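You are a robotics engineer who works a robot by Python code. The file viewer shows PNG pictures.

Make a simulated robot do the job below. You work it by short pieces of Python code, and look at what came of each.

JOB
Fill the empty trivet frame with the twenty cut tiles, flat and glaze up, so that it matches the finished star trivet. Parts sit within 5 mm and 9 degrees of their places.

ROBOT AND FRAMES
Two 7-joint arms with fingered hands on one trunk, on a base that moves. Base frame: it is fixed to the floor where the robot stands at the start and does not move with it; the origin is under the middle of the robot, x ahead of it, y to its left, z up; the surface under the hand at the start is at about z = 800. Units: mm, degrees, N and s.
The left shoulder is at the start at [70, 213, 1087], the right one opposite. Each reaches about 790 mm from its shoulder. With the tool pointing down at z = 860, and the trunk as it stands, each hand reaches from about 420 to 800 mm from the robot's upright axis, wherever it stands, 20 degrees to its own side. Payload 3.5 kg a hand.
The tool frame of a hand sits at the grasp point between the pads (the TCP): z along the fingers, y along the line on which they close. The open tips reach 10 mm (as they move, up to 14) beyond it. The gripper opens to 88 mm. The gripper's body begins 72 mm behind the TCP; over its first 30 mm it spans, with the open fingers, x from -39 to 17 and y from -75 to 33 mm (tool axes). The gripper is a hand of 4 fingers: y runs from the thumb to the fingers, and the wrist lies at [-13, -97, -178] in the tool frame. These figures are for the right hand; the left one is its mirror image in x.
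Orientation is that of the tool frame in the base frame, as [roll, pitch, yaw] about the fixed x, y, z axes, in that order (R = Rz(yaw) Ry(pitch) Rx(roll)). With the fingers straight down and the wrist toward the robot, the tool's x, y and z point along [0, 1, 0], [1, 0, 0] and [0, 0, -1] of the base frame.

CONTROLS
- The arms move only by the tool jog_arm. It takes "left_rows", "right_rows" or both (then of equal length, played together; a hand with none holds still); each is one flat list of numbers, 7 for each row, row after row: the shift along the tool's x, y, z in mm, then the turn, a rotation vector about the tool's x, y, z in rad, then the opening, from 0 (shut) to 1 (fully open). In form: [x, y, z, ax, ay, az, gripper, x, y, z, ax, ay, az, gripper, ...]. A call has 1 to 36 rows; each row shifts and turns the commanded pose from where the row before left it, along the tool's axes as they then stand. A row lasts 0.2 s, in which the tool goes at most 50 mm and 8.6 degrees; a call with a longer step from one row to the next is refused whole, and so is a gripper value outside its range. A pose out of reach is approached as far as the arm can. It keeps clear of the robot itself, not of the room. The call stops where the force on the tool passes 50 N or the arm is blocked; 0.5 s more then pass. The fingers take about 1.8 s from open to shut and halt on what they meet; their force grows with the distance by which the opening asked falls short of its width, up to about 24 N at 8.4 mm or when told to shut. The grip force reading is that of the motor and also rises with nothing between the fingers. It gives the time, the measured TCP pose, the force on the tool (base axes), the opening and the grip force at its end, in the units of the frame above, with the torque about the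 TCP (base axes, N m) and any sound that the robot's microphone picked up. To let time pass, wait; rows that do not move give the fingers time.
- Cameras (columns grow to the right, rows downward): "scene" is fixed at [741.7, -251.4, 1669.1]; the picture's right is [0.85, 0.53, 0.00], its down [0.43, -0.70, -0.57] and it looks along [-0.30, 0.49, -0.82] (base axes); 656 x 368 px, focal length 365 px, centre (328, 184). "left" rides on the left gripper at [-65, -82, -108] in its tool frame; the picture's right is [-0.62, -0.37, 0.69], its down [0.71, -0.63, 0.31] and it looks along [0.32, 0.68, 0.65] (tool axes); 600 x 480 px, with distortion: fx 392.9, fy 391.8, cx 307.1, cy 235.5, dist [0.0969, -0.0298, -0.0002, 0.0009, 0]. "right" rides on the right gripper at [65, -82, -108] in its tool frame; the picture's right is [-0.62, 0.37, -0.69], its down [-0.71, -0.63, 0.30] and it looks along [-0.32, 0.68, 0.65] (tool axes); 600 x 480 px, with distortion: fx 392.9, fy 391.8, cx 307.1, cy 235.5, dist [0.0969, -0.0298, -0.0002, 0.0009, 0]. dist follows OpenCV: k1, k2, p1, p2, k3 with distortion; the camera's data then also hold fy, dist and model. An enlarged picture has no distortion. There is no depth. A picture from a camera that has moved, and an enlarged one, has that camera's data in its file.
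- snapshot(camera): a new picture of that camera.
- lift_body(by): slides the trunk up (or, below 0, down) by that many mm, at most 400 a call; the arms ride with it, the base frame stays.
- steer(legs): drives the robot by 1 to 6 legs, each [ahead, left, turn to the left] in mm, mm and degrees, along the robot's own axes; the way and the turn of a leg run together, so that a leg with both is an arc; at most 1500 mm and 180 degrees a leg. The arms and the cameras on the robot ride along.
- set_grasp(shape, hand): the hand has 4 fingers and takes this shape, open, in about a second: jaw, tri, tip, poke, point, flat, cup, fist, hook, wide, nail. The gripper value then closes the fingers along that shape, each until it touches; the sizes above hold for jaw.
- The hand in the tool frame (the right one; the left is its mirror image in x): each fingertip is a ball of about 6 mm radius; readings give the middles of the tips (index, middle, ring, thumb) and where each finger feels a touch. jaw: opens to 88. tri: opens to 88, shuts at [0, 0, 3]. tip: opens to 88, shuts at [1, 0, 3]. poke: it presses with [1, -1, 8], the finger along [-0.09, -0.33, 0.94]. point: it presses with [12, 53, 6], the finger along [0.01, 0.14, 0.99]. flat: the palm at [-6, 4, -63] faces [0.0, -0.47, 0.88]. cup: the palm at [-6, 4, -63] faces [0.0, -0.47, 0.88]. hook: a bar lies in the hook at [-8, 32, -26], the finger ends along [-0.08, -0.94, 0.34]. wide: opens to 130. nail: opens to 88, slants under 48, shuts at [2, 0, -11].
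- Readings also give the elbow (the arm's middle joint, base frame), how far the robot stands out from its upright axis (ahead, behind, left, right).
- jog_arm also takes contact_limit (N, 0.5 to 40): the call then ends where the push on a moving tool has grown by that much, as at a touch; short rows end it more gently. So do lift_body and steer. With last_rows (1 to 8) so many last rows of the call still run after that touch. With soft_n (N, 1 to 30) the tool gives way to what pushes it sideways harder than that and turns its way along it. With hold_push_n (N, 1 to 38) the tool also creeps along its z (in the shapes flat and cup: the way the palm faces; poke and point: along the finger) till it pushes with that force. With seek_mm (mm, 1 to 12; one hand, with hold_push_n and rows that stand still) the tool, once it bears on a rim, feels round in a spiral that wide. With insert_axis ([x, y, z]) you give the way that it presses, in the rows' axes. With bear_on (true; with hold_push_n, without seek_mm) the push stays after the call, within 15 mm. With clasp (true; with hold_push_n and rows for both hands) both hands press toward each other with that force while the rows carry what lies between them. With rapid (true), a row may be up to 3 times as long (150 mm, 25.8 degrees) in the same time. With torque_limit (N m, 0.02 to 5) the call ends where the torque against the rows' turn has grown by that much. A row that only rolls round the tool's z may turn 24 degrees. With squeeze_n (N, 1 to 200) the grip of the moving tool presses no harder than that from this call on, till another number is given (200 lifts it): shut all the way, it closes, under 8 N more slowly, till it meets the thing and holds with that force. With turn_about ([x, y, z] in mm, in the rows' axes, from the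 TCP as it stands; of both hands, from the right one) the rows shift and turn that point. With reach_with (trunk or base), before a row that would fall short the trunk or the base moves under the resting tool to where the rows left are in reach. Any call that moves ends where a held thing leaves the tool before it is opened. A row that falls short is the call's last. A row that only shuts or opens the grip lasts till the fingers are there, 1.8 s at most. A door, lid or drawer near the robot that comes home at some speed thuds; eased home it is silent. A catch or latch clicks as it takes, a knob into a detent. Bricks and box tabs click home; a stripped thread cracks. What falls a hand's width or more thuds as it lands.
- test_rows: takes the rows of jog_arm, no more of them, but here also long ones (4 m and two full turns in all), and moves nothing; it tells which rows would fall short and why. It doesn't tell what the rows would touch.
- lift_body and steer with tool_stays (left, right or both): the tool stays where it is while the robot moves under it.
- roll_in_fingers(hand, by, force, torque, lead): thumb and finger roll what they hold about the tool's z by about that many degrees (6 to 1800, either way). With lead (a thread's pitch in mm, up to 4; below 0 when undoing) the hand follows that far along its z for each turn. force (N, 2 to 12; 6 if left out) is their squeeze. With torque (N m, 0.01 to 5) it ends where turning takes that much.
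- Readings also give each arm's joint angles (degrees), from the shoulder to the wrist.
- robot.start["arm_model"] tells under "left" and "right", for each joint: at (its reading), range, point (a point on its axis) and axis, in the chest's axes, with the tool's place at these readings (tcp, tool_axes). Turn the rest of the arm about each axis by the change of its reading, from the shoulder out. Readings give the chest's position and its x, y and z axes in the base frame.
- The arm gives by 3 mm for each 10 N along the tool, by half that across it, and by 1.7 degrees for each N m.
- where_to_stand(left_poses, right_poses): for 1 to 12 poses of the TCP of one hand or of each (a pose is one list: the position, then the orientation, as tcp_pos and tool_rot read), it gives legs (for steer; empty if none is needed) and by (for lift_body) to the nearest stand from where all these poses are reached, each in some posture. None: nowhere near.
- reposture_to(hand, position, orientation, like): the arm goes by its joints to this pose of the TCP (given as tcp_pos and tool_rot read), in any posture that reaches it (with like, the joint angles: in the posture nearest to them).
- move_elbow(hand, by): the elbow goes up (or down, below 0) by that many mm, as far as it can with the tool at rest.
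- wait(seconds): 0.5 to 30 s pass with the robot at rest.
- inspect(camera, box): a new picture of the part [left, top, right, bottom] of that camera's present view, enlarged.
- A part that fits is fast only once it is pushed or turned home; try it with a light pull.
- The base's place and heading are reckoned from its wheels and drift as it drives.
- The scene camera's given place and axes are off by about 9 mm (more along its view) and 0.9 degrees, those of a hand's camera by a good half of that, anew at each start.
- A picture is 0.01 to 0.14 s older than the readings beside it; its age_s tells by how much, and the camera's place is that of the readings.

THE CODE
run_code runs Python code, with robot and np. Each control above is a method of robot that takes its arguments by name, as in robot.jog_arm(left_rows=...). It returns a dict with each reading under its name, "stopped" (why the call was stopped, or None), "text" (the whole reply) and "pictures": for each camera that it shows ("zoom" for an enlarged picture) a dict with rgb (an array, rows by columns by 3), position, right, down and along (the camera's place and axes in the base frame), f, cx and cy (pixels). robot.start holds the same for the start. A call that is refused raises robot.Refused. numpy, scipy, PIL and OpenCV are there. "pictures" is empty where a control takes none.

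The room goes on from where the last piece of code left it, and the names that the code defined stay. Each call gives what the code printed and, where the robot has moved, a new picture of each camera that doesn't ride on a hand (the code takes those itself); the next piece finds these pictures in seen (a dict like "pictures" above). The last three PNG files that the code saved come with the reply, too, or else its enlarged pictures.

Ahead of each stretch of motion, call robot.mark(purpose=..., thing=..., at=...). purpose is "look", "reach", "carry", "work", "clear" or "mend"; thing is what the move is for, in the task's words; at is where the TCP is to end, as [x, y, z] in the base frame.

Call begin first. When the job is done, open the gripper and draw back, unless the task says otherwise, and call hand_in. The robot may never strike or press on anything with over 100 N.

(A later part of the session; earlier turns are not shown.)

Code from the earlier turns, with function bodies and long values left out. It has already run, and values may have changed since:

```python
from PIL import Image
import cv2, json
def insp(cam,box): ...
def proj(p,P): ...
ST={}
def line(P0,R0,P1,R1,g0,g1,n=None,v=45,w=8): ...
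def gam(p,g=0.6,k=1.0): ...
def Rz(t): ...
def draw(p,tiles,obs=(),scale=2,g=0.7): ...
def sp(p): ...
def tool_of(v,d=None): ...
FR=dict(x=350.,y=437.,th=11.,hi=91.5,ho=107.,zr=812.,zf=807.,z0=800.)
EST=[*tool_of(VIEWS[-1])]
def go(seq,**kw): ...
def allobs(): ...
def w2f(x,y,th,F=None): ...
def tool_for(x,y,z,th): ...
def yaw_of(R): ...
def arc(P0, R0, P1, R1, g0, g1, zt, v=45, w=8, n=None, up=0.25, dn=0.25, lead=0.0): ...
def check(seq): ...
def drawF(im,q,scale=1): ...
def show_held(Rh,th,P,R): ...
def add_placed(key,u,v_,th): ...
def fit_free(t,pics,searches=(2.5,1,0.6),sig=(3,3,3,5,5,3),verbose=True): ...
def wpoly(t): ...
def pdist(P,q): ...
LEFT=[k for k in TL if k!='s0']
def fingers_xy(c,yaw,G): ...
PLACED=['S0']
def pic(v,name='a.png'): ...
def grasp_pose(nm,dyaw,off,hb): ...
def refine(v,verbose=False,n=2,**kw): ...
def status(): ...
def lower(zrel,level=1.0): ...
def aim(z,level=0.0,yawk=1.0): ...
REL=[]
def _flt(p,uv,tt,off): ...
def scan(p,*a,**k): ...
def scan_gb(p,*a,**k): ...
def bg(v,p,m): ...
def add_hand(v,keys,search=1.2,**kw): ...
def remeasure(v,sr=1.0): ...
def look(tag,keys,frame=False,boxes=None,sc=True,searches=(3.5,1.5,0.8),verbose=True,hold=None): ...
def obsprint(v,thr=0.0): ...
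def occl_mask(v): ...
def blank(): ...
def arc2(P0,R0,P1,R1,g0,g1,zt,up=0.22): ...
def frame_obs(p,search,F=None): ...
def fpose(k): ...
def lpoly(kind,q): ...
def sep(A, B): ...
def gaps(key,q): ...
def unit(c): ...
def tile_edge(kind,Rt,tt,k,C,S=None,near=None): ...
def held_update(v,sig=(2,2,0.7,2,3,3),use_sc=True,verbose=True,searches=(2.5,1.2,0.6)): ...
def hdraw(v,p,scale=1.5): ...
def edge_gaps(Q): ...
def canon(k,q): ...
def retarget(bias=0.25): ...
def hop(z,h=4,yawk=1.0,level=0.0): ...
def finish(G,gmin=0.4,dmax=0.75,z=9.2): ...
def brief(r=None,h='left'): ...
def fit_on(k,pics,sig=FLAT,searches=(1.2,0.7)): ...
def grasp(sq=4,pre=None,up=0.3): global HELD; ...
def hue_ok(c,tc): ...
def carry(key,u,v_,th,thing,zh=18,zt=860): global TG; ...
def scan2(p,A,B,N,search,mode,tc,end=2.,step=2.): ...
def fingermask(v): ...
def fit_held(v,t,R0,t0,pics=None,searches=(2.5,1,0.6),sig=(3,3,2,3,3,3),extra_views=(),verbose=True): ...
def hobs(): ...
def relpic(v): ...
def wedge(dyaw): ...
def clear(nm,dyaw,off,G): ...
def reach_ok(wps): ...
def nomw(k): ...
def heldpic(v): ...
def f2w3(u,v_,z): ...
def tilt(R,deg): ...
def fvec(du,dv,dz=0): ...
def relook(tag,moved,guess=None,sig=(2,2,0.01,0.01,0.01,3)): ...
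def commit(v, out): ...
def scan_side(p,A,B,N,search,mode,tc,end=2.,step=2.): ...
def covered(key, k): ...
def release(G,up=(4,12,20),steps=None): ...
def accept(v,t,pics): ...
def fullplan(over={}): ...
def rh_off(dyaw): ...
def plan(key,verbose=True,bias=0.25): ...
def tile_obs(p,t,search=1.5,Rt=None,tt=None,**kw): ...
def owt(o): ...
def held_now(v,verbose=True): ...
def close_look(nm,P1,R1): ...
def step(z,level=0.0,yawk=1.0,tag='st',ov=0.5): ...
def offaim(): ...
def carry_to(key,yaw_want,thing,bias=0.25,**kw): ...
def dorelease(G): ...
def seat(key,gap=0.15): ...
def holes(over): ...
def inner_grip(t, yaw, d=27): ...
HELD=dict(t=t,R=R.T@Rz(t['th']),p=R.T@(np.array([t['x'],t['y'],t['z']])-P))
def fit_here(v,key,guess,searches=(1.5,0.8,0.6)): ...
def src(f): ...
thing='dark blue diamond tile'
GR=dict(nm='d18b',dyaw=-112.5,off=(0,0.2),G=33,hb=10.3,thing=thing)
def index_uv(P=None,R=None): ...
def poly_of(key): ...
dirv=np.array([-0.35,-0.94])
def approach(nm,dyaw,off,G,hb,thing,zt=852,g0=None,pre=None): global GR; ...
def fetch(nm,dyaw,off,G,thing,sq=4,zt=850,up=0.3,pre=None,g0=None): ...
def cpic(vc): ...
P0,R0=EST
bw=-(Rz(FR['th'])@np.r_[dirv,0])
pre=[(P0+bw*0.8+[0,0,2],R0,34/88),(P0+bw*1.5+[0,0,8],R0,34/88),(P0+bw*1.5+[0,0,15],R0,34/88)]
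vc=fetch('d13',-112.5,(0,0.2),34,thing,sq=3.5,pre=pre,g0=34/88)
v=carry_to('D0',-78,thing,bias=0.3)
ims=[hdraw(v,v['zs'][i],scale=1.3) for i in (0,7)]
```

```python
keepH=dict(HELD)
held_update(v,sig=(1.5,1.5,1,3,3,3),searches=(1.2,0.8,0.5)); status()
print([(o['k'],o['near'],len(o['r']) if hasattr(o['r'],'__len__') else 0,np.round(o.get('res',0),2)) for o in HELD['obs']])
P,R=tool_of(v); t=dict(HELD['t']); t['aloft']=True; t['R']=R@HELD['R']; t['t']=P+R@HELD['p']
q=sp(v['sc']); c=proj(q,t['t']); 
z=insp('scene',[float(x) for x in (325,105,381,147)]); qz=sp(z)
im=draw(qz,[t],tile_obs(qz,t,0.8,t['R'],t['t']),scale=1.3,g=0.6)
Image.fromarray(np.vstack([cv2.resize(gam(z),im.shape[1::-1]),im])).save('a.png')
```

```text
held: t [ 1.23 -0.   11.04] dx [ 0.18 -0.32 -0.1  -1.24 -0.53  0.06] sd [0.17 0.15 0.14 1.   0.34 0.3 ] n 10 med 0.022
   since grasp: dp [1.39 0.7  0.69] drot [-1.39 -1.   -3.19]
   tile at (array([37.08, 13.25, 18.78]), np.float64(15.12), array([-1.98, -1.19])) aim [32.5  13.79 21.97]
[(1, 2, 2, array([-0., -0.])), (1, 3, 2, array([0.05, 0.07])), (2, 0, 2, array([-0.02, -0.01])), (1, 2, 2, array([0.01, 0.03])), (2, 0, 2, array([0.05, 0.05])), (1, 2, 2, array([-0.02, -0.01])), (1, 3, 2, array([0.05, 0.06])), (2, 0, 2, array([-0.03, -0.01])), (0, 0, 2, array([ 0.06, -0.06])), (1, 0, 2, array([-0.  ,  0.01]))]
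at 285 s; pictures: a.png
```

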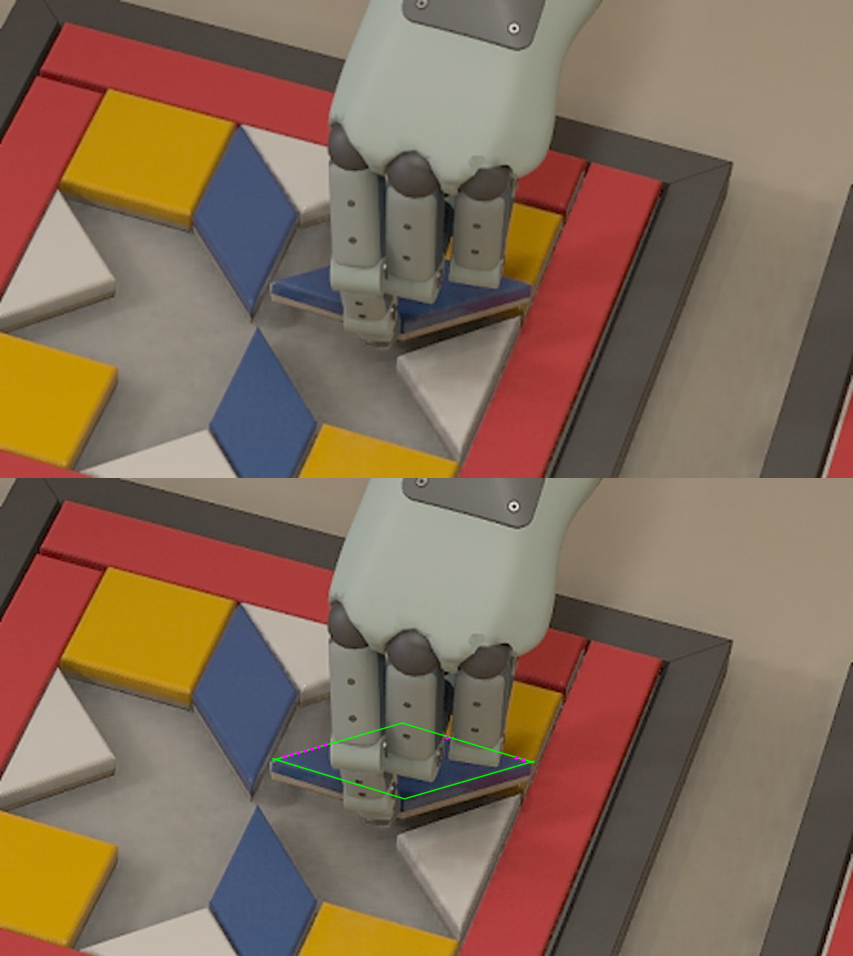

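```python
blank()
HELD['R0'],HELD['p0']=HELD['R'],HELD['p']
v=step(9.7); d,z,g=offaim(); pic(v)
```

```text
side step [-4.09 -0.42 -5.42]
t 285.7  F [-0.3, 0.2, 0.2] gap 25.0 gf 3.4 left_touch: [[0.1, 13.7, 3.3], -, -, [0.0, -14.0, 4.5]]
st_D0 true [394.66 459.18 833.71] [179.47  -0.15  13.76] d [ 0.86 -0.12 -0.59 -0.04  0.04 -0.04] sd [0.03 0.04 0.05 0.02 0.03 0.01] n 73 med 0.039
   err vs cmd [-0.02  0.08  0.55] [-0.05  0.2  -0.22]
held: t [ 0.51 -0.24 10.87] dx [-0.6   0.46  0.18 -0.02  0.19  2.89] sd [0.13 0.17 0.15 0.29 0.27 0.38] n 10 med 0.023
   since grasp: dp [-0.72 -0.24 -0.16] drot [-0.02  0.19  2.89]
   tile at (array([32.23, 14.02, 24.65]), np.float64(10.4), array([-1.97, -0.72])) aim [32.5  13.79 21.97]
   off aim [-0.27  0.23  2.68] z 10.4 gaps at entry {'S0': 4.28, 'Q0': -0.47, 'T0': 1.37, 'D1': 4.95, 'D3': 1.13}
at 286 s; pictures: scene, a.png
```

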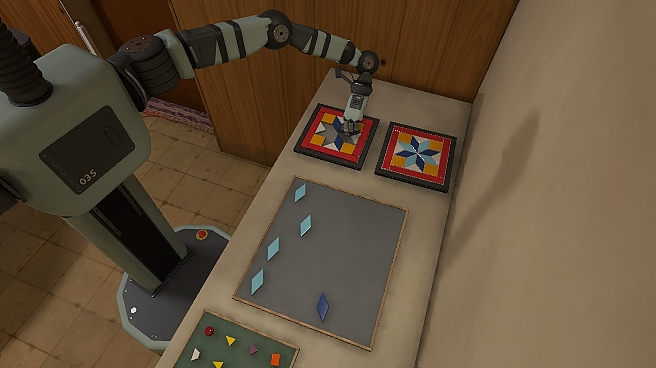

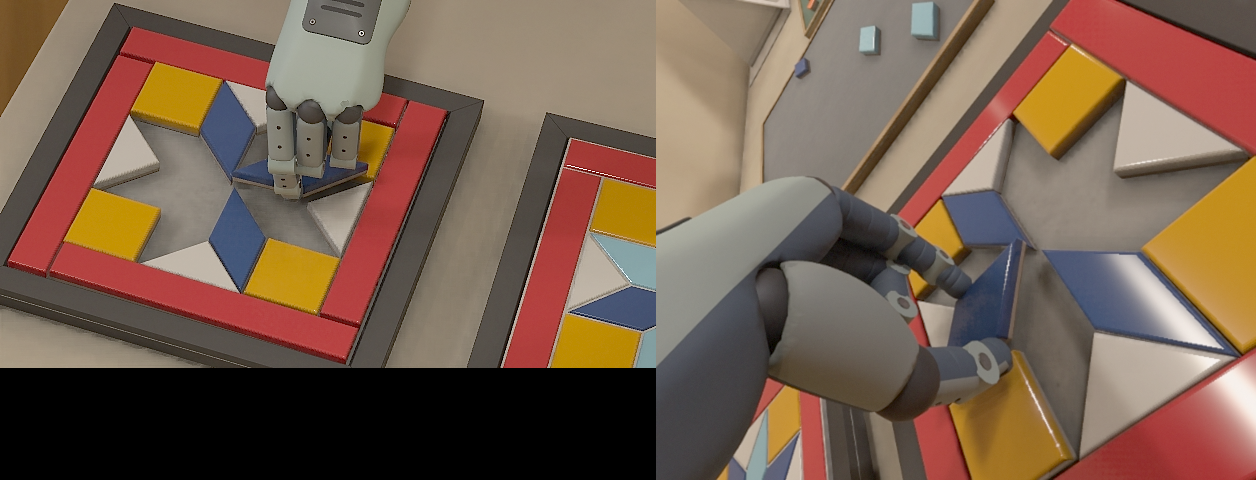

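```python
blank()
HELD['R0'],HELD['p0']=HELD['R'],HELD['p']
def slowstep(z,yawk=1.0,n=4,tag='st',ov=0.2):
    P1,R1=aim(z,0.0,yawk); P0,R0=EST; d=(P1-P0)[:2]; nn=np.linalg.norm(d)
    P1[:2]=P0[:2]+d*max(nn-ov,0.55*nn)/max(nn,1e-6); print('   side step',(P1-P0).round(2))
    go(line(P0,R0,P1,R1,0,0,n=n)+[(P1,R1,0)]); v=look(tag+'_'+TG['key'],PLACED+LEFT,frame=True,hold=True); v['skip']=True; held_now(v); status(); return v
v=slowstep(9.5); d,z,g=offaim(); print(ST['left_fingertips']); pic(v)
```

```text
side step [ 0.17 -0.08 -0.9 ]
t 287.1  F [0.3, 0.2, 0.0] gap 25.2 gf 3.8 left_touch: [[-0.4, 13.5, 2.7], -, -, [0.2, -14.0, 4.3]]
st_D0 true [394.16 458.77 832.24] [179.73  -0.18  11.12] d [-0.04 -0.43  0.24  0.04 -0.07  0.02] sd [0.03 0.04 0.05 0.02 0.03 0.02] n 73 med 0.038
   err vs cmd [-0.67 -0.33 -0.57] [0.26 0.02 0.02]
held: t [ 0.12 -0.37 10.79] dx [-0.31  0.27  0.09  0.21  0.13  0.81] sd [0.13 0.18 0.16 0.29 0.27 0.36] n 10 med 0.079
   since grasp: dp [-0.39 -0.13 -0.08] drot [0.21 0.13 0.81]
   tile at (array([31.28, 13.88, 22.81]), np.float64(9.01), array([-1.54, -0.68])) aim [32.5  13.79 21.97]
   off aim [-1.22  0.09  0.84] z 9.01 gaps at entry {'S0': 4.77, 'Q0': 0.71, 'T0': 2.08, 'D1': 3.36, 'D3': 2.01}
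[[0.2, 17.0, 2.9], [7.4, -2.8, -45.1], [21.2, -4.8, -51.4], [0.3, -17.7, 1.8]]
at 287 s; pictures: scene, a.png
```

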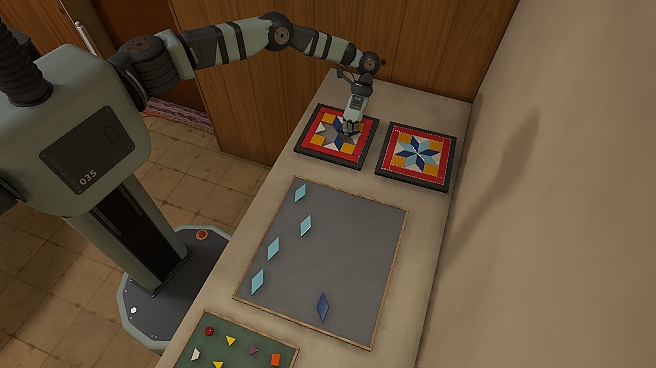

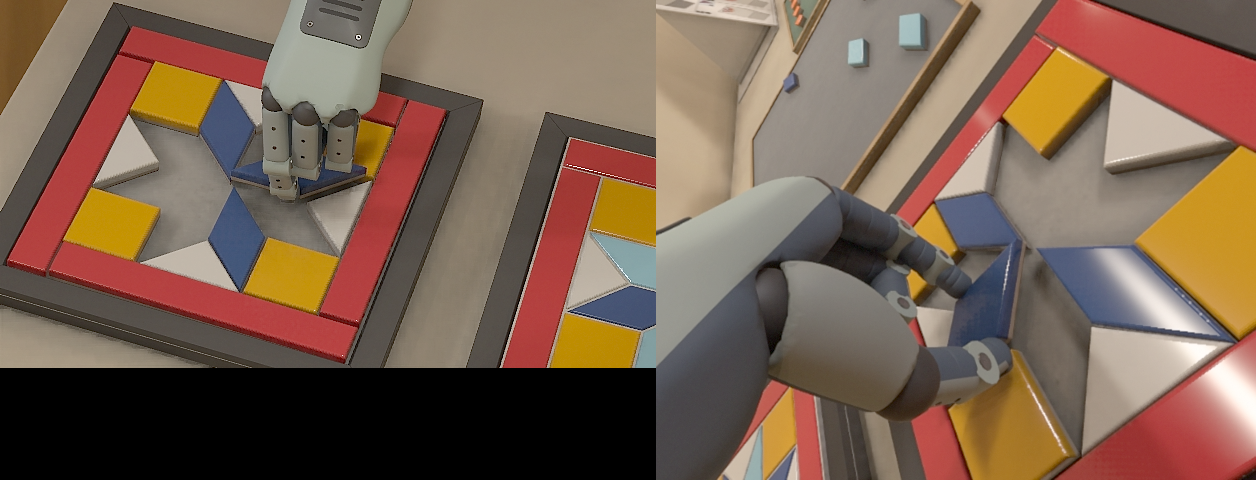

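```python
blank()
HELD['R0'],HELD['p0']=HELD['R'],HELD['p']
v=slowstep(9.3,yawk=0.8,n=3,ov=0.1); d,z,g=offaim()
if g>0.35 and np.hypot(*d[:2])<1.0 and abs(d[2])<1.2: v=dorelease(34)
else: pic(v)
```

```text
side step [1.11 0.14 0.29]
t 288.0  F [0.1, -0.3, 0.1] gap 25.2 gf 3.6 left_touch: [[-0.9, 14.2, 3.4], -, -, [0.0, -14.0, 4.1]]
st_D0 true [396.08 459.33 833.15] [179.64  -0.19  10.63] d [-0.92 -0.37  0.05  0.04  0.02 -0.07] sd [0.03 0.04 0.05 0.02 0.03 0.02] n 75 med 0.04
   err vs cmd [0.81 0.41 0.62] [-0.08 -0.03  0.17]
held: t [ 0.38 -0.38 10.83] dx [ 0.25 -0.09 -0.04  0.06 -0.02 -0.47] sd [0.13 0.17 0.16 0.29 0.27 0.37] n 10 med 0.023
   since grasp: dp [ 0.26 -0.02  0.04] drot [ 0.06 -0.02 -0.47]
   tile at (array([33.53, 14.03, 21.85]), np.float64(9.88), array([-1.56, -0.7 ])) aim [32.5  13.79 21.97]
   off aim [ 1.03  0.24 -0.12] z 9.88 gaps at entry {'S0': 2.29, 'Q0': 0.59, 'T0': 0.62, 'D1': 4.29, 'D3': 2.7}
at 288 s; pictures: scene, a.png
```

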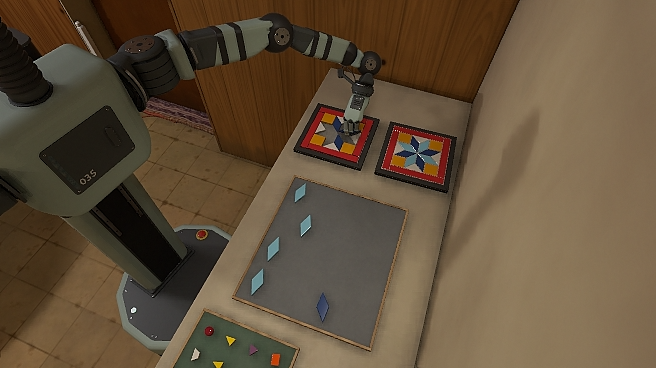

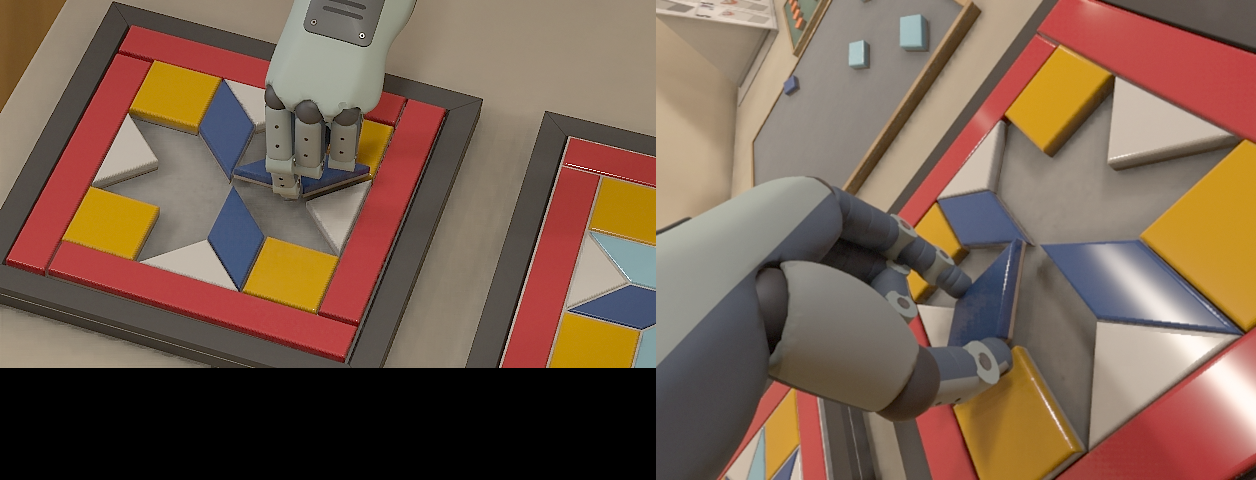

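```python
blank()
v=dorelease(34)
if 'D0' in PLACED: holes({'D2':np.array([-1.0,-0.4,0])})
```

```text
t 290.2  F [0.0, 0.1, -0.6] gap 34.2 gf 0.0 
rel_D0 true [395.39 459.06 853.17] [179.68  -0.26  10.62] d [-0.51  1.56  0.17 -0.   -0.07  0.02] sd [0.03 0.03 0.05 0.01 0.02 0.01] n 90 med 0.049
   err vs cmd [-0.69 -0.26  0.01] [ 0.05 -0.06 -0.01]
D0 uvth [33.51 13.67 22.54] dz,tilt [ 0.1   0.49 -0.12] sd [0.11 0.05 0.06 0.57 0.22 0.15] n 11 med 0.018
   refined [395.42 458.98 853.17] d [-0.48  1.48  0.17 -0.   -0.06  0.02] med 0.042 max 0.59
   rests at [33.56 13.61 22.55] off nominal [-0.58 -0.54  0.05] shift on release (tool xy, deg) [0.04 0.42] 0.7
[('S3', 2, 0, 7, [0.59, 0.59]), ('S1', 3, 0, 9, [-0.53, -0.53])]
   gaps {'S0': 2.43, 'Q0': 1.2, 'T0': 0.21, 'D1': 5.17, 'D3': 1.68}
   L0 [ 0.13 -0.5  -0.17] [('L0T0', [1.4, 1.0]), ('D0L0', [1.0, 0.9]), ('Q3L0', [0.8, 1.1]), ('L0D3', [1.7, 1.0])]
   L1 [-0.88  0.76  0.03] [('Q0L1', [2.0, 2.0]), ('L1D0', [2.2, 2.2]), ('L1T1', [2.2, 2.2]), ('D1L1', [1.8, 2.4])]
   L2 [-0.27  0.73 -0.86] [('Q1L2', [1.9, 1.7]), ('D1L2', [1.4, 1.4]), ('L2T2', [1.3, 2.0]), ('D2L2', [2.3, 1.7])]
   L3 [-0.63 -0.88 -0.58] [('Q2L3', [1.2, 1.5]), ('D2L3', [2.0, 1.6]), ('L3T3', [1.8, 1.6]), ('L3D3', [1.6, 1.2])]
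at 290 s; pictures: scene, a.png
```

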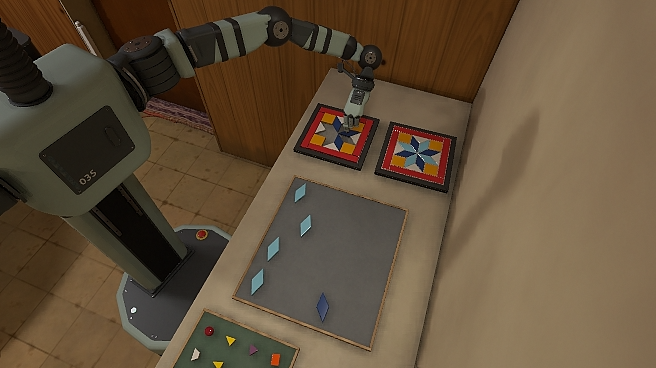

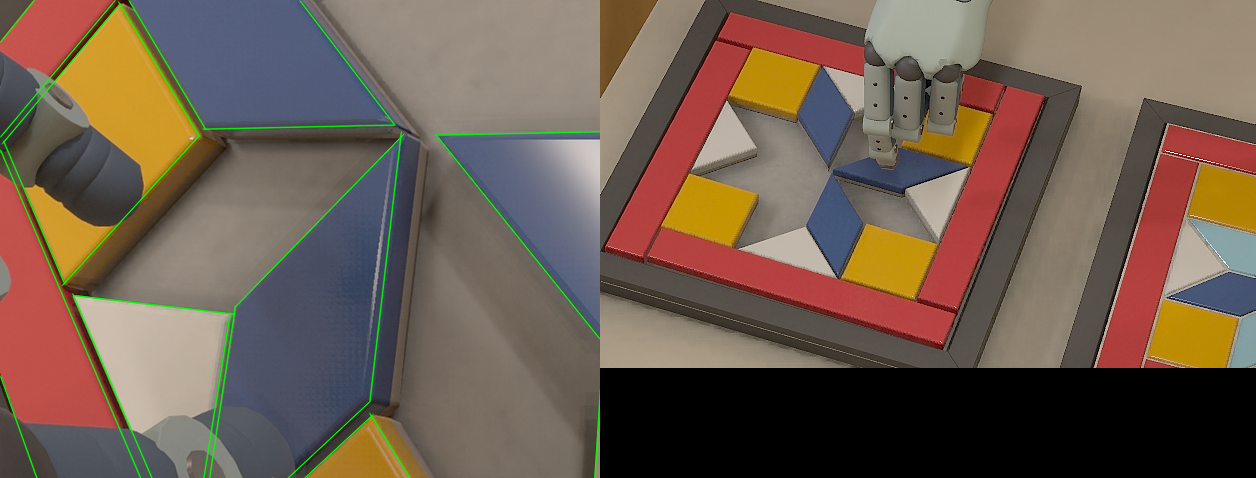

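```python
blank()
vc=fetch('d3',-112.5,(0,0.2),34,thing,sq=3.5,g0=34/88); cpic(vc); print(ST['left_fingertips'])
```

```text
t 295.8  F [0.2, 0.1, -0.2] gap 34.4 gf 0.0 
hov_d3 true [605.1  -40.61 833.1 ] [-179.71   -0.18   98.52] d [-0.9  -0.21  1.    0.08  0.01 -0.08] sd [0.33 0.22 0.42 0.11 0.12 0.11] n 10 med 0.041
   err vs cmd [-2.68 -0.51 -0.45] [ 0.13  0.32 -0.48]
   refined [605.2  -40.53 833.  ] d [-0.8  -0.13  0.9   0.04  0.01 -0.04] med 0.046 max 0.12
t 299.4  F [-1.0, 0.7, 0.8] gap 23.9 gf 3.7 left_touch: [[0.0, 13.5, 4.4], -, -, [0.2, -14.7, 1.3]] a touch in row 8; it went on from row 10
held: t [ 0.64 -0.51 10.35] dx [ 0.71  0.05  0.    0.    0.   -0.51] sd [0.14 0.15 0.1  0.05 0.05 0.35] n 6 med 0.055
   since grasp: dp [ 0.64 -0.31 -0.  ] drot [ 0.    0.   -0.51]
[[0.3, 17.4, 2.9], [7.4, -3.1, -43.5], [20.8, -6.5, -50.3], [0.0, -18.8, 2.7]]
at 299 s; pictures: scene, a.png
```

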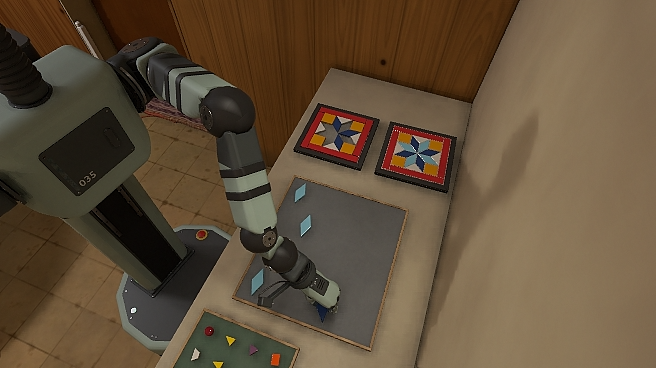

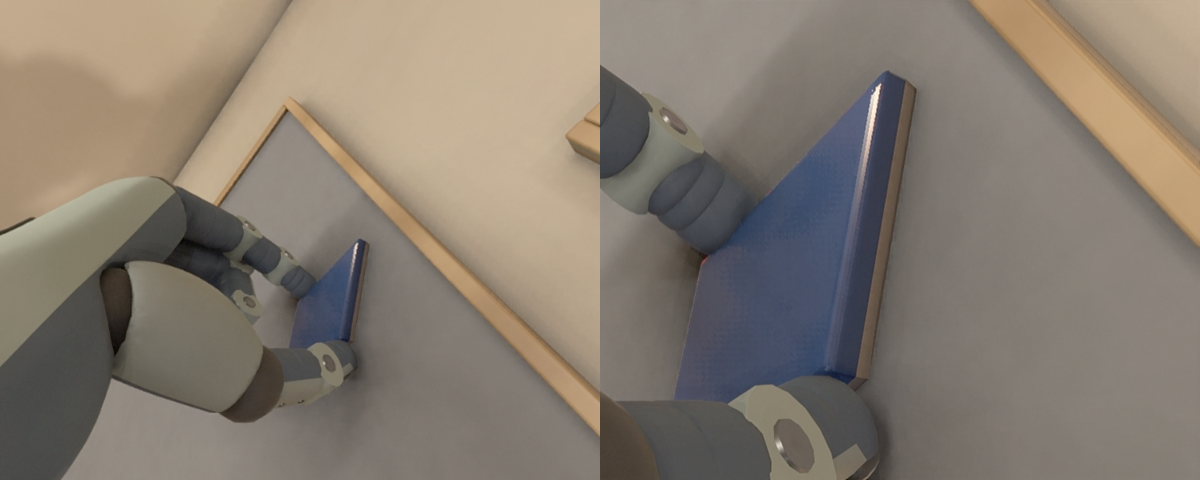

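```python
blank()
v=carry_to('D2',-78,thing,bias=0.55)
pic(v)
```

```text
plan D2 [-35.01 -14.31 202.1 ] off nominal [-0.87 -0.17 -0.4 ] {'S2': 1.17, 'Q2': 1.14, 'T2': 1.05, 'D1': 4.75, 'D3': 2.85, 'D0': 1.31} tightest later [('Q3', 'L0', 0.84), ('D0', 'L0', 0.88), ('L0', 'D3', 1.0)]
yaw 9.0 -> -78.0 rows 23
t 305.2  F [0.6, -0.3, -0.3] gap 23.7 gf 3.3 left_touch: [[-0.6, 13.0, 2.9], -, -, [0.2, -13.6, 2.2]]
hov_D2 true [332.66 415.32 837.56] [179.8   -0.05  12.47] d [-0.14  0.02 -0.44 -0.01  0.05 -0.03] sd [0.05 0.05 0.07 0.02 0.03 0.02] n 37 med 0.049
   err vs cmd [-1.92 -1.86 -3.22] [-0.19 -0.09  0.44]
   refined [332.67 415.31 837.55] d [-0.13  0.01 -0.45 -0.01  0.04 -0.03] med 0.042 max 0.31
held: t [ 0.88 -0.66 10.11] dx [0.28 0.04 0.24 0.06 0.08 1.39] sd [0.12 0.13 0.12 0.29 0.23 0.27] n 11 med 0.036
   since grasp: dp [ 0.24 -0.14 -0.24] drot [0.06 0.08 1.39]
   tile at (array([-36.96, -15.89,  24.19]), np.float64(15.0), array([-0.15,  0.11])) aim [ -34.96  -14.56 -337.65]
plan D2 [-35.   -14.31 202.1 ] off nominal [-0.85 -0.17 -0.4 ] {'S2': 1.19, 'Q2': 1.13, 'T2': 1.04, 'D1': 4.74, 'D3': 2.84, 'D0': 1.3} tightest later [('Q3', 'L0', 0.85), ('D0', 'L0', 0.89), ('L0', 'D3', 1.01)]
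at 305 s; pictures: scene, a.png
```

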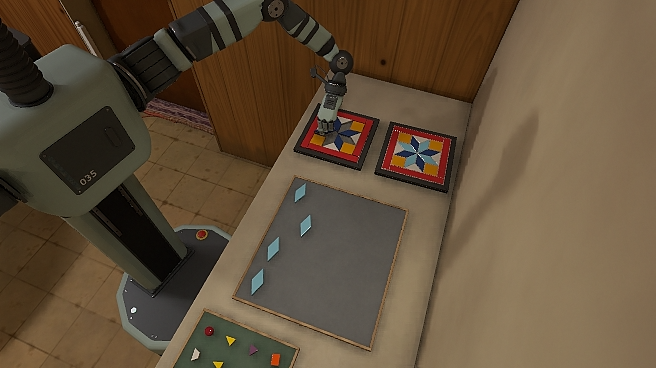

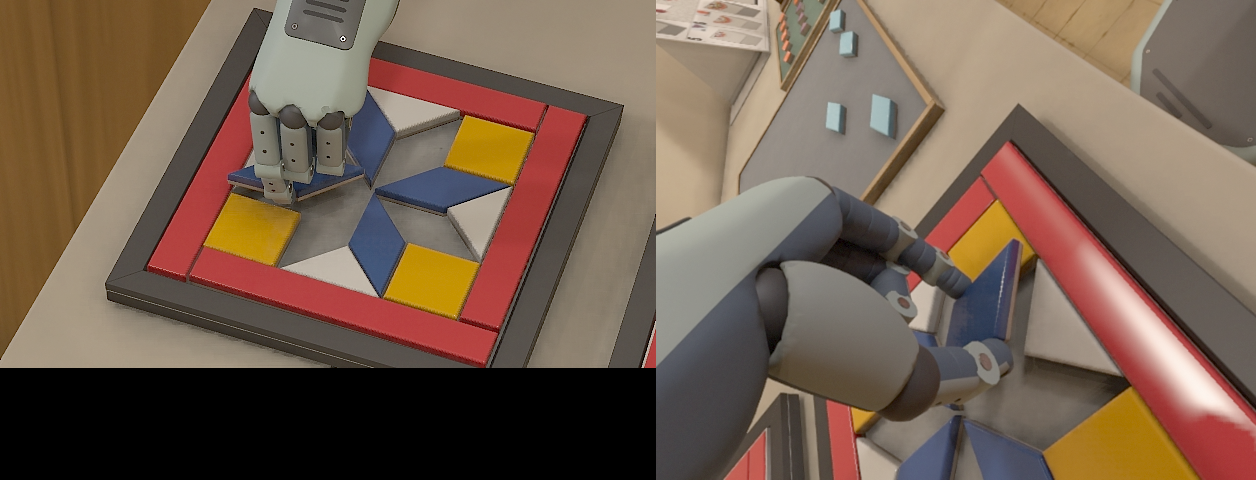

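```python
blank()
v=step(9.6,yawk=0.75); d,z,g=offaim()
if g>0.45 and np.hypot(*d[:2])<0.9 and abs(d[2])<1.0 and z<10.3: v=dorelease(34); holes({})
else: pic(v)
```

```text
side step [ 1.34  1.37 -5.4 ]
t 306.2  F [-0.3, -0.5, -0.5] gap 24.0 gf 3.6 left_touch: [[0.3, 12.9, 3.2], -, -, [0.0, -14.3, 2.3]]
st_D2 true [334.71 416.54 833.27] [179.76   0.    10.95] d [-0.09  0.54 -0.63 -0.03 -0.01 -0.05] sd [0.04 0.05 0.06 0.02 0.04 0.02] n 38 med 0.045
   err vs cmd [ 0.7  -0.13  1.11] [-0.04  0.05 -0.14]
held: t [ 0.96 -0.62 10.05] dx [ 0.34 -0.03  0.3   0.13 -0.02  1.26] sd [0.12 0.12 0.12 0.29 0.22 0.26] n 11 med 0.052
   since grasp: dp [ 0.32 -0.1  -0.3 ] drot [ 0.13 -0.02  1.26]
   tile at (array([-34.63, -15.16,  22.53]), np.float64(10.77), array([-0.09,  0.07])) aim [ -34.95  -14.56 -337.65]
   off aim [ 0.32 -0.6   0.18] z 10.77 gaps at entry {'S2': 1.61, 'Q2': 0.24, 'T2': 1.97, 'D1': 5.29, 'D3': 2.56, 'D0': 1.46}
at 306 s; pictures: scene, a.png
```

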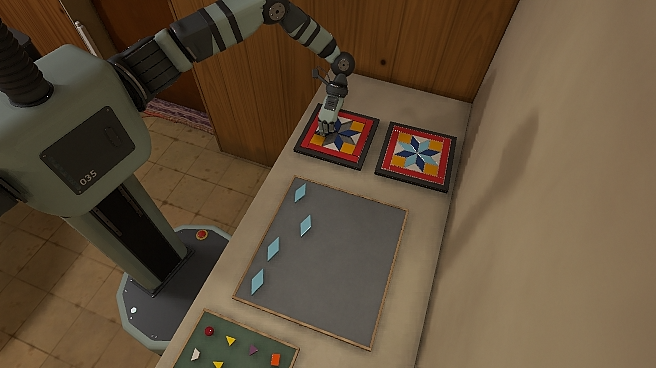

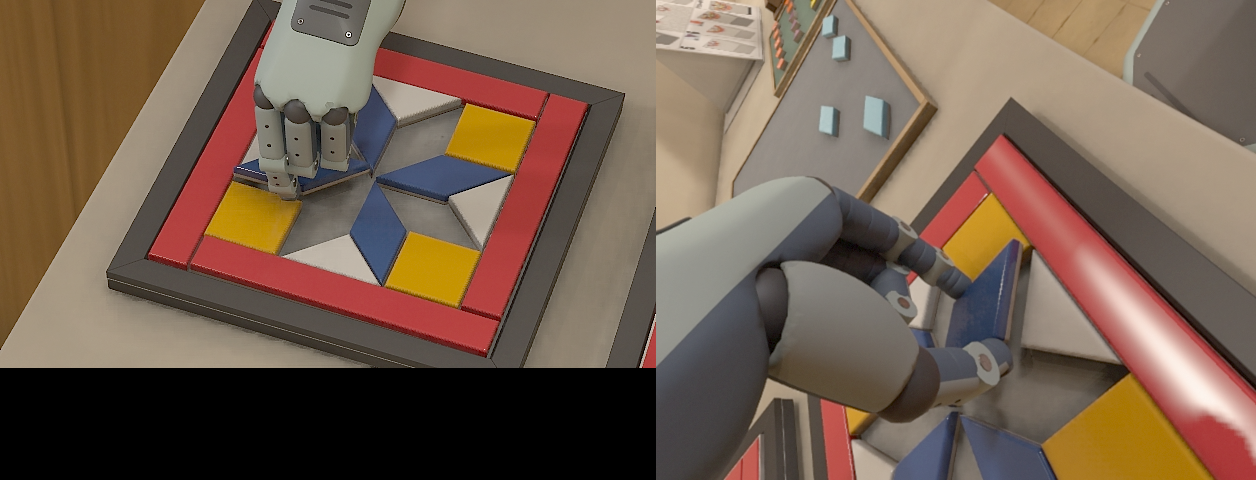

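```python
blank()
v=slowstep(9.6,yawk=0.0,n=3,ov=0.15); d,z,g=offaim()
if g>0.4 and np.hypot(*d[:2])<1.0 and abs(d[2])<1.1 and z<10.3: v=dorelease(34); holes({})
else: pic(v)
```

```text
side step [-0.33  0.41 -1.17]
t 307.1  F [0.5, -0.9, -0.4] gap 23.9 gf 3.5 left_touch: [[-0.3, 12.6, 3.1], -, -, [1.2, -14.1, 2.0]]
st_D2 true [334.55 416.98 831.04] [179.8    0.04  10.97] d [ 0.75  0.18  1.04 -0.01  0.04 -0.03] sd [0.04 0.05 0.06 0.02 0.04 0.02] n 37 med 0.045
   err vs cmd [ 0.17  0.03 -1.06] [0.03 0.04 0.02]
held: t [ 1.36 -0.56 10.07] dx [ 0.68 -0.22  0.28  0.16 -0.1  -1.61] sd [0.12 0.13 0.12 0.29 0.23 0.28] n 11 med 0.06
   since grasp: dp [ 0.72 -0.05 -0.28] drot [ 0.16 -0.1  -1.61]
   tile at (array([-34.32, -14.76,  19.68]), np.float64(8.51), array([-0.02,  0.  ])) aim [ -34.95  -14.56 -337.65]
   off aim [ 0.63 -0.2  -2.67] z 8.51 gaps at entry {'S2': 1.27, 'Q2': 1.01, 'T2': 0.29, 'D3': 1.59, 'D0': 2.79}
at 307 s; pictures: scene, a.png
```

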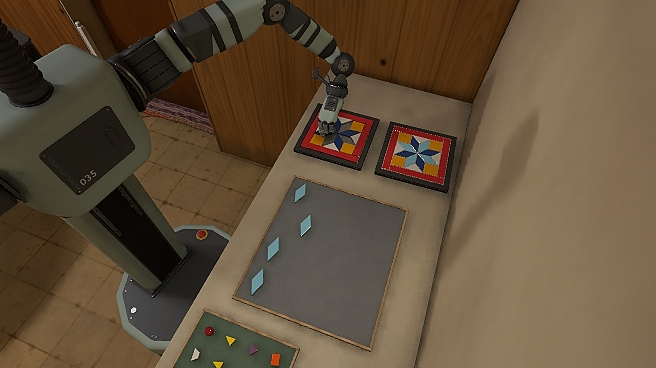

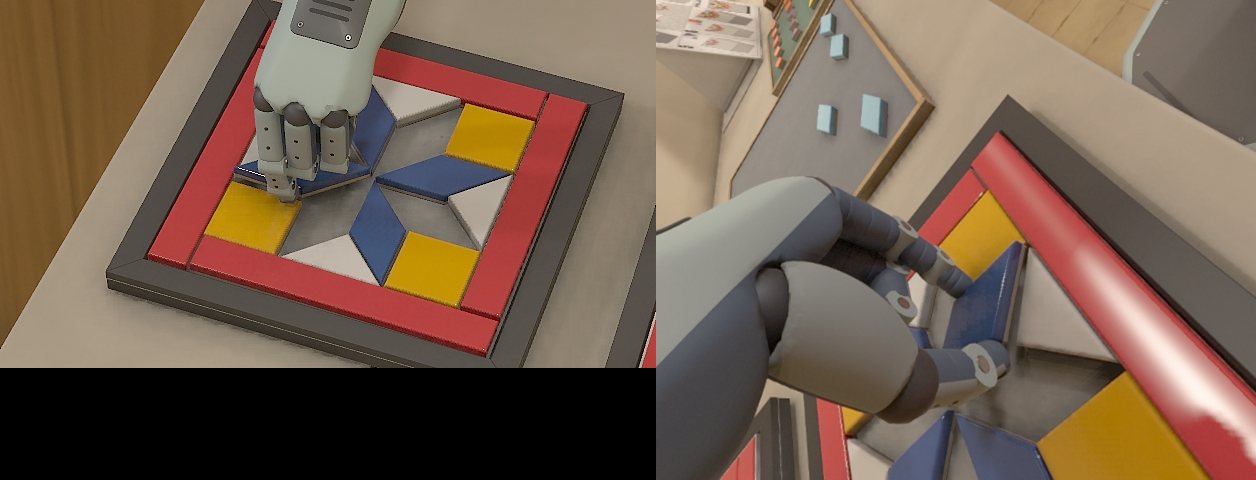

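```python
blank()
v=slowstep(9.2,yawk=0.8,n=3,ov=0.2); d,z,g=offaim()
if g>0.4 and np.hypot(*d[:2])<1.1 and abs(d[2])<1.3 and z<10.4: v=dorelease(34); holes({})
else: pic(v)
```

```text
side step [-0.43  0.01  0.69]
t 308.0  F [0.5, -0.2, -0.7] gap 22.4 gf 3.1 left_touch: [[-0.3, 12.7, 4.0], -, -, [-0.4, -13.4, 3.1]]
st_D2 true [333.94 417.88 831.95] [179.95  -0.31  12.8 ] d [ 0.64 -0.22 -0.35 -0.07  0.07 -0.  ] sd [0.05 0.05 0.07 0.02 0.03 0.02] n 35 med 0.045
   err vs cmd [-0.18  0.89  0.23] [ 0.22 -0.31 -0.31]
held: t [ 0.91 -0.75 10.39] dx [ 0.34  0.12 -0.04  0.02  0.22 -0.85] sd [0.11 0.12 0.11 0.28 0.22 0.25] n 12 med 0.05
   since grasp: dp [ 0.27 -0.24  0.04] drot [ 0.02  0.22 -0.85]
   tile at (array([-35.13, -13.5 ,  22.27]), np.float64(9.12), array([-0.14, -0.06])) aim [ -34.95  -14.56 -337.65]
   off aim [-0.18  1.06 -0.08] z 9.12 gaps at entry {'S2': 1.04, 'Q2': 2.04, 'T2': 0.29, 'D1': 3.78, 'D3': 3.36, 'D0': 2.1}
at 308 s; pictures: scene, a.png
```

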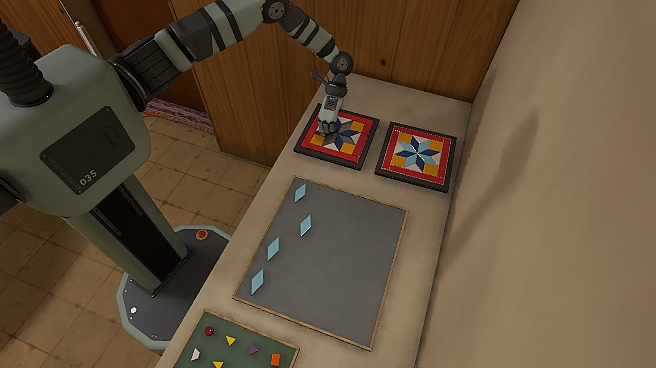

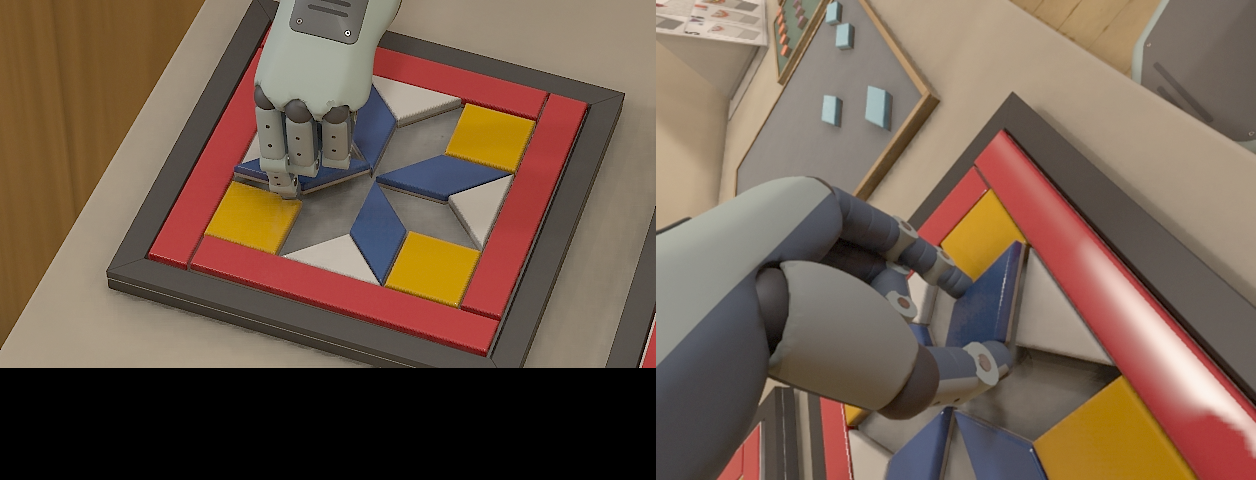

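```python
blank()
v=slowstep(9.2,yawk=0.0,n=2,ov=0.3); d,z,g=offaim()
if g>0.35 and np.hypot(*d[:2])<1.2 and abs(d[2])<1.6 and z<10.4: v=dorelease(34); holes({})
else: pic(v)
```

```text
side step [ 0.28 -0.72  0.08]
t 308.7  F [0.2, 0.9, 0.3] gap 22.4 gf 3.6 left_touch: [[-0.4, 13.2, 4.3], -, -, [-0.3, -14.0, 3.0]]
st_D2 true [333.62 416.6  831.84] [179.92  -0.3   12.75] d [-0.48 -1.1  -1.76  0.02  0.   -0.05] sd [0.05 0.05 0.07 0.02 0.03 0.02] n 33 med 0.045
   err vs cmd [-0.6  -0.55 -0.2 ] [-0.03  0.   -0.05]
held: t [ 0.91 -0.74 10.38] dx [ 0.33  0.11 -0.03 -0.02  0.16 -0.82] sd [0.12 0.12 0.12 0.29 0.22 0.25] n 11 med 0.031
   since grasp: dp [ 0.27 -0.22  0.03] drot [-0.02  0.16 -0.82]
   tile at (array([-35.7 , -14.71,  22.25]), np.float64(9.01), array([-0.2 , -0.09])) aim [ -34.95  -14.56 -337.65]
   off aim [-0.75 -0.15 -0.1 ] z 9.01 gaps at entry {'S2': 0.47, 'Q2': 0.84, 'T2': 0.74, 'D1': 5.01, 'D3': 3.57, 'D0': 1.63}
t 310.9  F [0.0, 0.6, -0.6] gap 33.0 gf 0.0 
rel_D2 true [334.87 416.36 852.35] [179.92  -0.35  12.7 ] d [-0.23 -0.34 -0.15  0.11  0.07 -0.  ] sd [0.04 0.05 0.07 0.02 0.03 0.02] n 42 med 0.041
   err vs cmd [ 1.25 -0.24  0.52] [ 0.01 -0.05 -0.05]
D2 uvth [-36.06 -15.8   20.31] dz,tilt [-0.12  0.65 -0.49] sd [0.2  0.1  0.13 0.69 0.36 0.28] n 10 med 0.007
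   refined [334.89 416.38 852.34] d [-0.21 -0.32 -0.16  0.1   0.06 -0.  ] med 0.038 max 0.34
   rests at [-36.23 -15.79  19.94] off nominal [-2.09 -1.65 -2.56] shift on release (tool xy, deg) [-0.55  1.07] -2.31
[('Q1', 0, 0, 4, [0.33, 0.34]), ('S2', 3, 0, 9, [0.13, -0.28])]
   gaps {'S2': -0.52, 'Q2': -0.14, 'T2': 0.06, 'D3': 3.54, 'D0': 3.82}
   L0 [ 0.11 -0.48 -0.19] [('L0T0', [1.4, 1.1]), ('D0L0', [1.1, 0.9]), ('Q3L0', [0.9, 1.1]), ('L0D3', [1.7, 1.0])]
   L1 [-0.86  0.76  0.03] [('Q0L1', [2.0, 2.0]), ('L1D0', [2.2, 2.2]), ('L1T1', [2.2, 2.2]), ('D1L1', [1.8, 2.4])]
   L2 [ 0.87 -0.38 -1.28] [('Q1L2', [3.1, 2.5]), ('D1L2', [1.6, 1.4]), ('L2T2', [1.3, 2.3]), ('D2L2', [2.3, 3.1])]
   L3 [-0.62 -1.58 -1.14] [('Q2L3', [1.3, 1.2]), ('D2L3', [1.1, 2.1]), ('L3T3', [1.2, 1.4]), ('L3D3', [1.3, 1.2])]
at 311 s; pictures: scene, a.png
```

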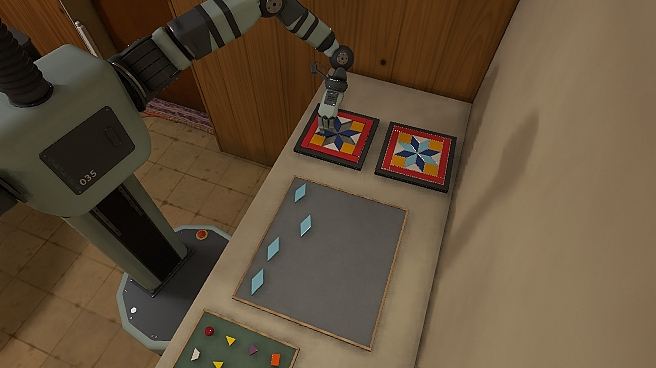

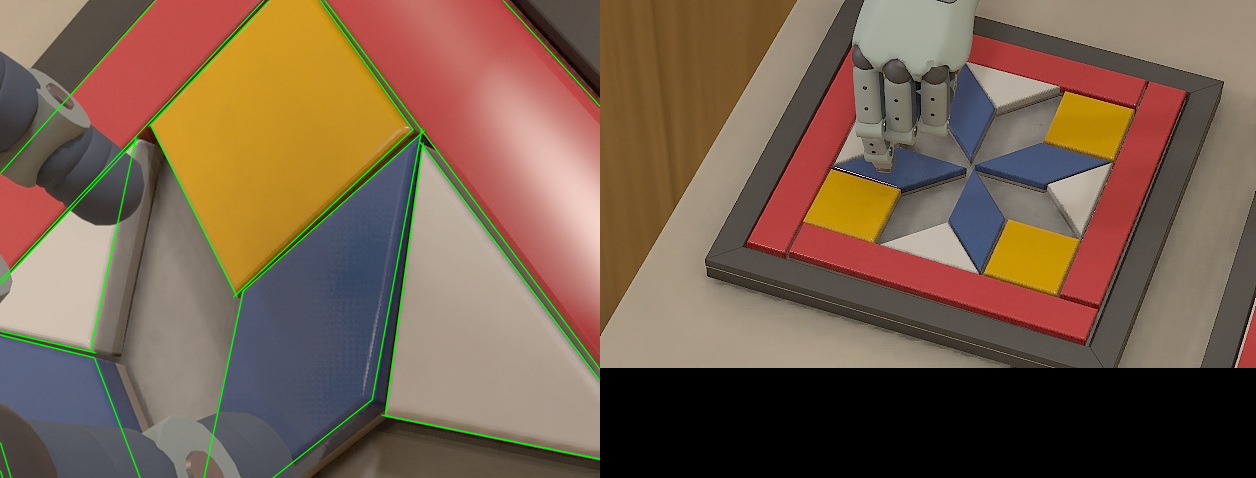

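```python
blank()
thing='light blue diamond tile'
vc=fetch('l19',-112.5,(0,0.2),34,thing,sq=3.5,g0=34/88); cpic(vc); print(ST['left_fingertips'])
```

```text
t 314.8  F [0.4, -0.7, 0.2] gap 33.0 gf 0.0 
hov_l19 true [389.62 194.16 834.13] [-179.83    0.09   75.85] d [-0.28 -0.04 -0.57  0.   -0.03  0.05] sd [0.19 0.1  0.25 0.08 0.1  0.07] n 23 med 0.013
   err vs cmd [0.52 0.67 0.55] [-0.05  0.19  0.14]
   refined [389.64 194.16 834.14] d [-0.26 -0.04 -0.56 -0.01 -0.02  0.04] med 0.012 max 0.08
t 318.4  F [-0.3, -0.3, 0.4] gap 24.4 gf 3.3 left_touch: [[-1.0, 13.9, 4.3], -, -, [0.2, -13.4, 1.6]] a touch in row 8; it went on from row 10
held: t [ 0.6   0.85 10.32] dx [ 0.15 -1.2   0.03 -0.01 -0.   -1.09] sd [0.13 0.13 0.1  0.05 0.05 0.27] n 8 med 0.042
   since grasp: dp [ 0.6   1.05 -0.03] drot [-0.01 -0.   -1.09]
[[-0.1, 18.7, 3.2], [7.3, -3.3, -44.1], [20.7, -6.2, -49.6], [-0.2, -18.9, 2.4]]
at 318 s; pictures: scene, a.png
```

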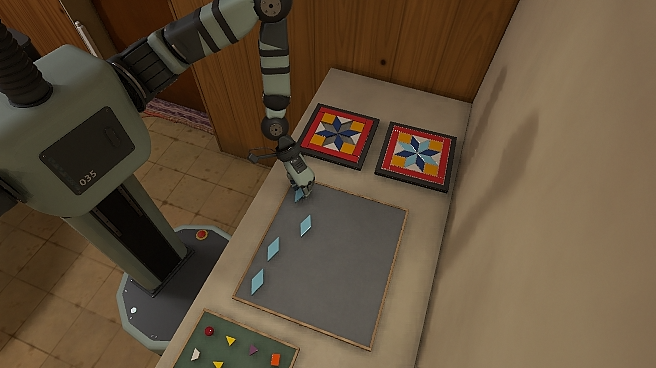

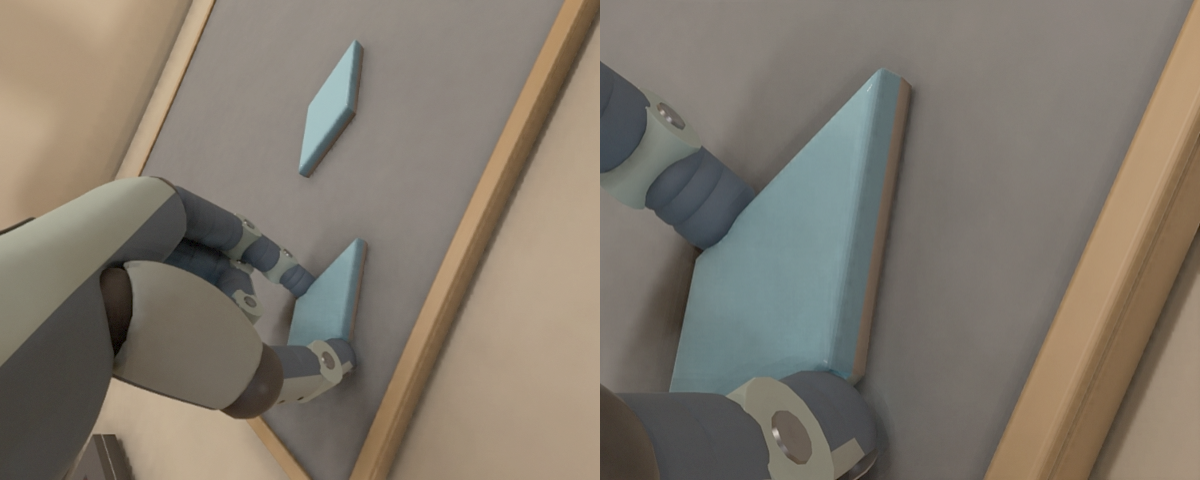

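```python
blank()
for r in REL[-4:]:
    a=r[2]; q=np.array(w2f(a[0][0],a[0][1],a[1])); print(r[0],(q-r[1][0]).round(2))
SHIFT=np.array([0.1,0.3,-0.4])
v=carry_to('L1',-33,thing,bias=0.0)
pic(v)
Image.fromarray(np.hstack([hdraw(v,v['zs'][i],scale=1.3) for i in (0,7)])).save('b.png')
```

```text
D1 [-1.01 -0.73  0.14]
D3 [ 0.72  1.22 -1.32]
D0 [-0.01 -0.31  0.69]
D2 [-0.38 -1.09 -1.94]
plan L1 [13.27 34.86 67.52] off nominal [-0.87  0.72  0.02] {'S1': 1.87, 'Q0': 1.97, 'T1': 2.18, 'D1': 1.8, 'D3': 3.43, 'D0': 2.14, 'D2': 5.72} tightest later [('Q3', 'L0', 0.87), ('D0', 'L0', 0.91), ('L0', 'D3', 1.02)]
yaw -14.3 -> -31.8 rows 15
t 322.3  F [0.0, -0.2, 0.0] gap 23.4 gf 3.5 left_touch: [[-0.3, 14.7, 2.0], -, -, [0.1, -12.9, 3.9]]
hov_L1 true [370.66 474.94 839.74] [179.97  -0.33  58.57] d [-0.64 -0.96 -0.36 -0.07  0.01 -0.03] sd [0.03 0.03 0.05 0.03 0.02 0.01] n 97 med 0.052
   err vs cmd [-0.36 -1.04 -1.03] [ 0.27 -0.2   0.4 ]
   refined [370.69 474.97 839.74] d [-0.61 -0.93 -0.36 -0.07  0.01 -0.03] med 0.041 max 0.52
held: t [0.45 0.52 9.86] dx [-0.02  0.36  0.46 -0.12  0.11  2.25] sd [0.11 0.12 0.11 0.27 0.25 0.3 ] n 14 med 0.047
   since grasp: dp [-0.15 -0.33 -0.45] drot [-0.12  0.11  2.25]
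   tile at (array([12.13, 34.23, 70.57]), np.float64(17.39), array([-0.28, -0.19])) aim [  12.98   34.99 -292.08]
plan L1 [13.28 34.87 67.53] off nominal [-0.86  0.73  0.03] {'S1': 1.86, 'Q0': 1.96, 'T1': 2.15, 'D1': 1.79, 'D3': 3.47, 'D0': 2.13, 'D2': 5.61} tightest later [('Q3', 'L0', 0.87), ('D0', 'L0', 0.93), ('L0', 'D3', 1.05)]
at 322 s; pictures: scene, a.png, b.png
```

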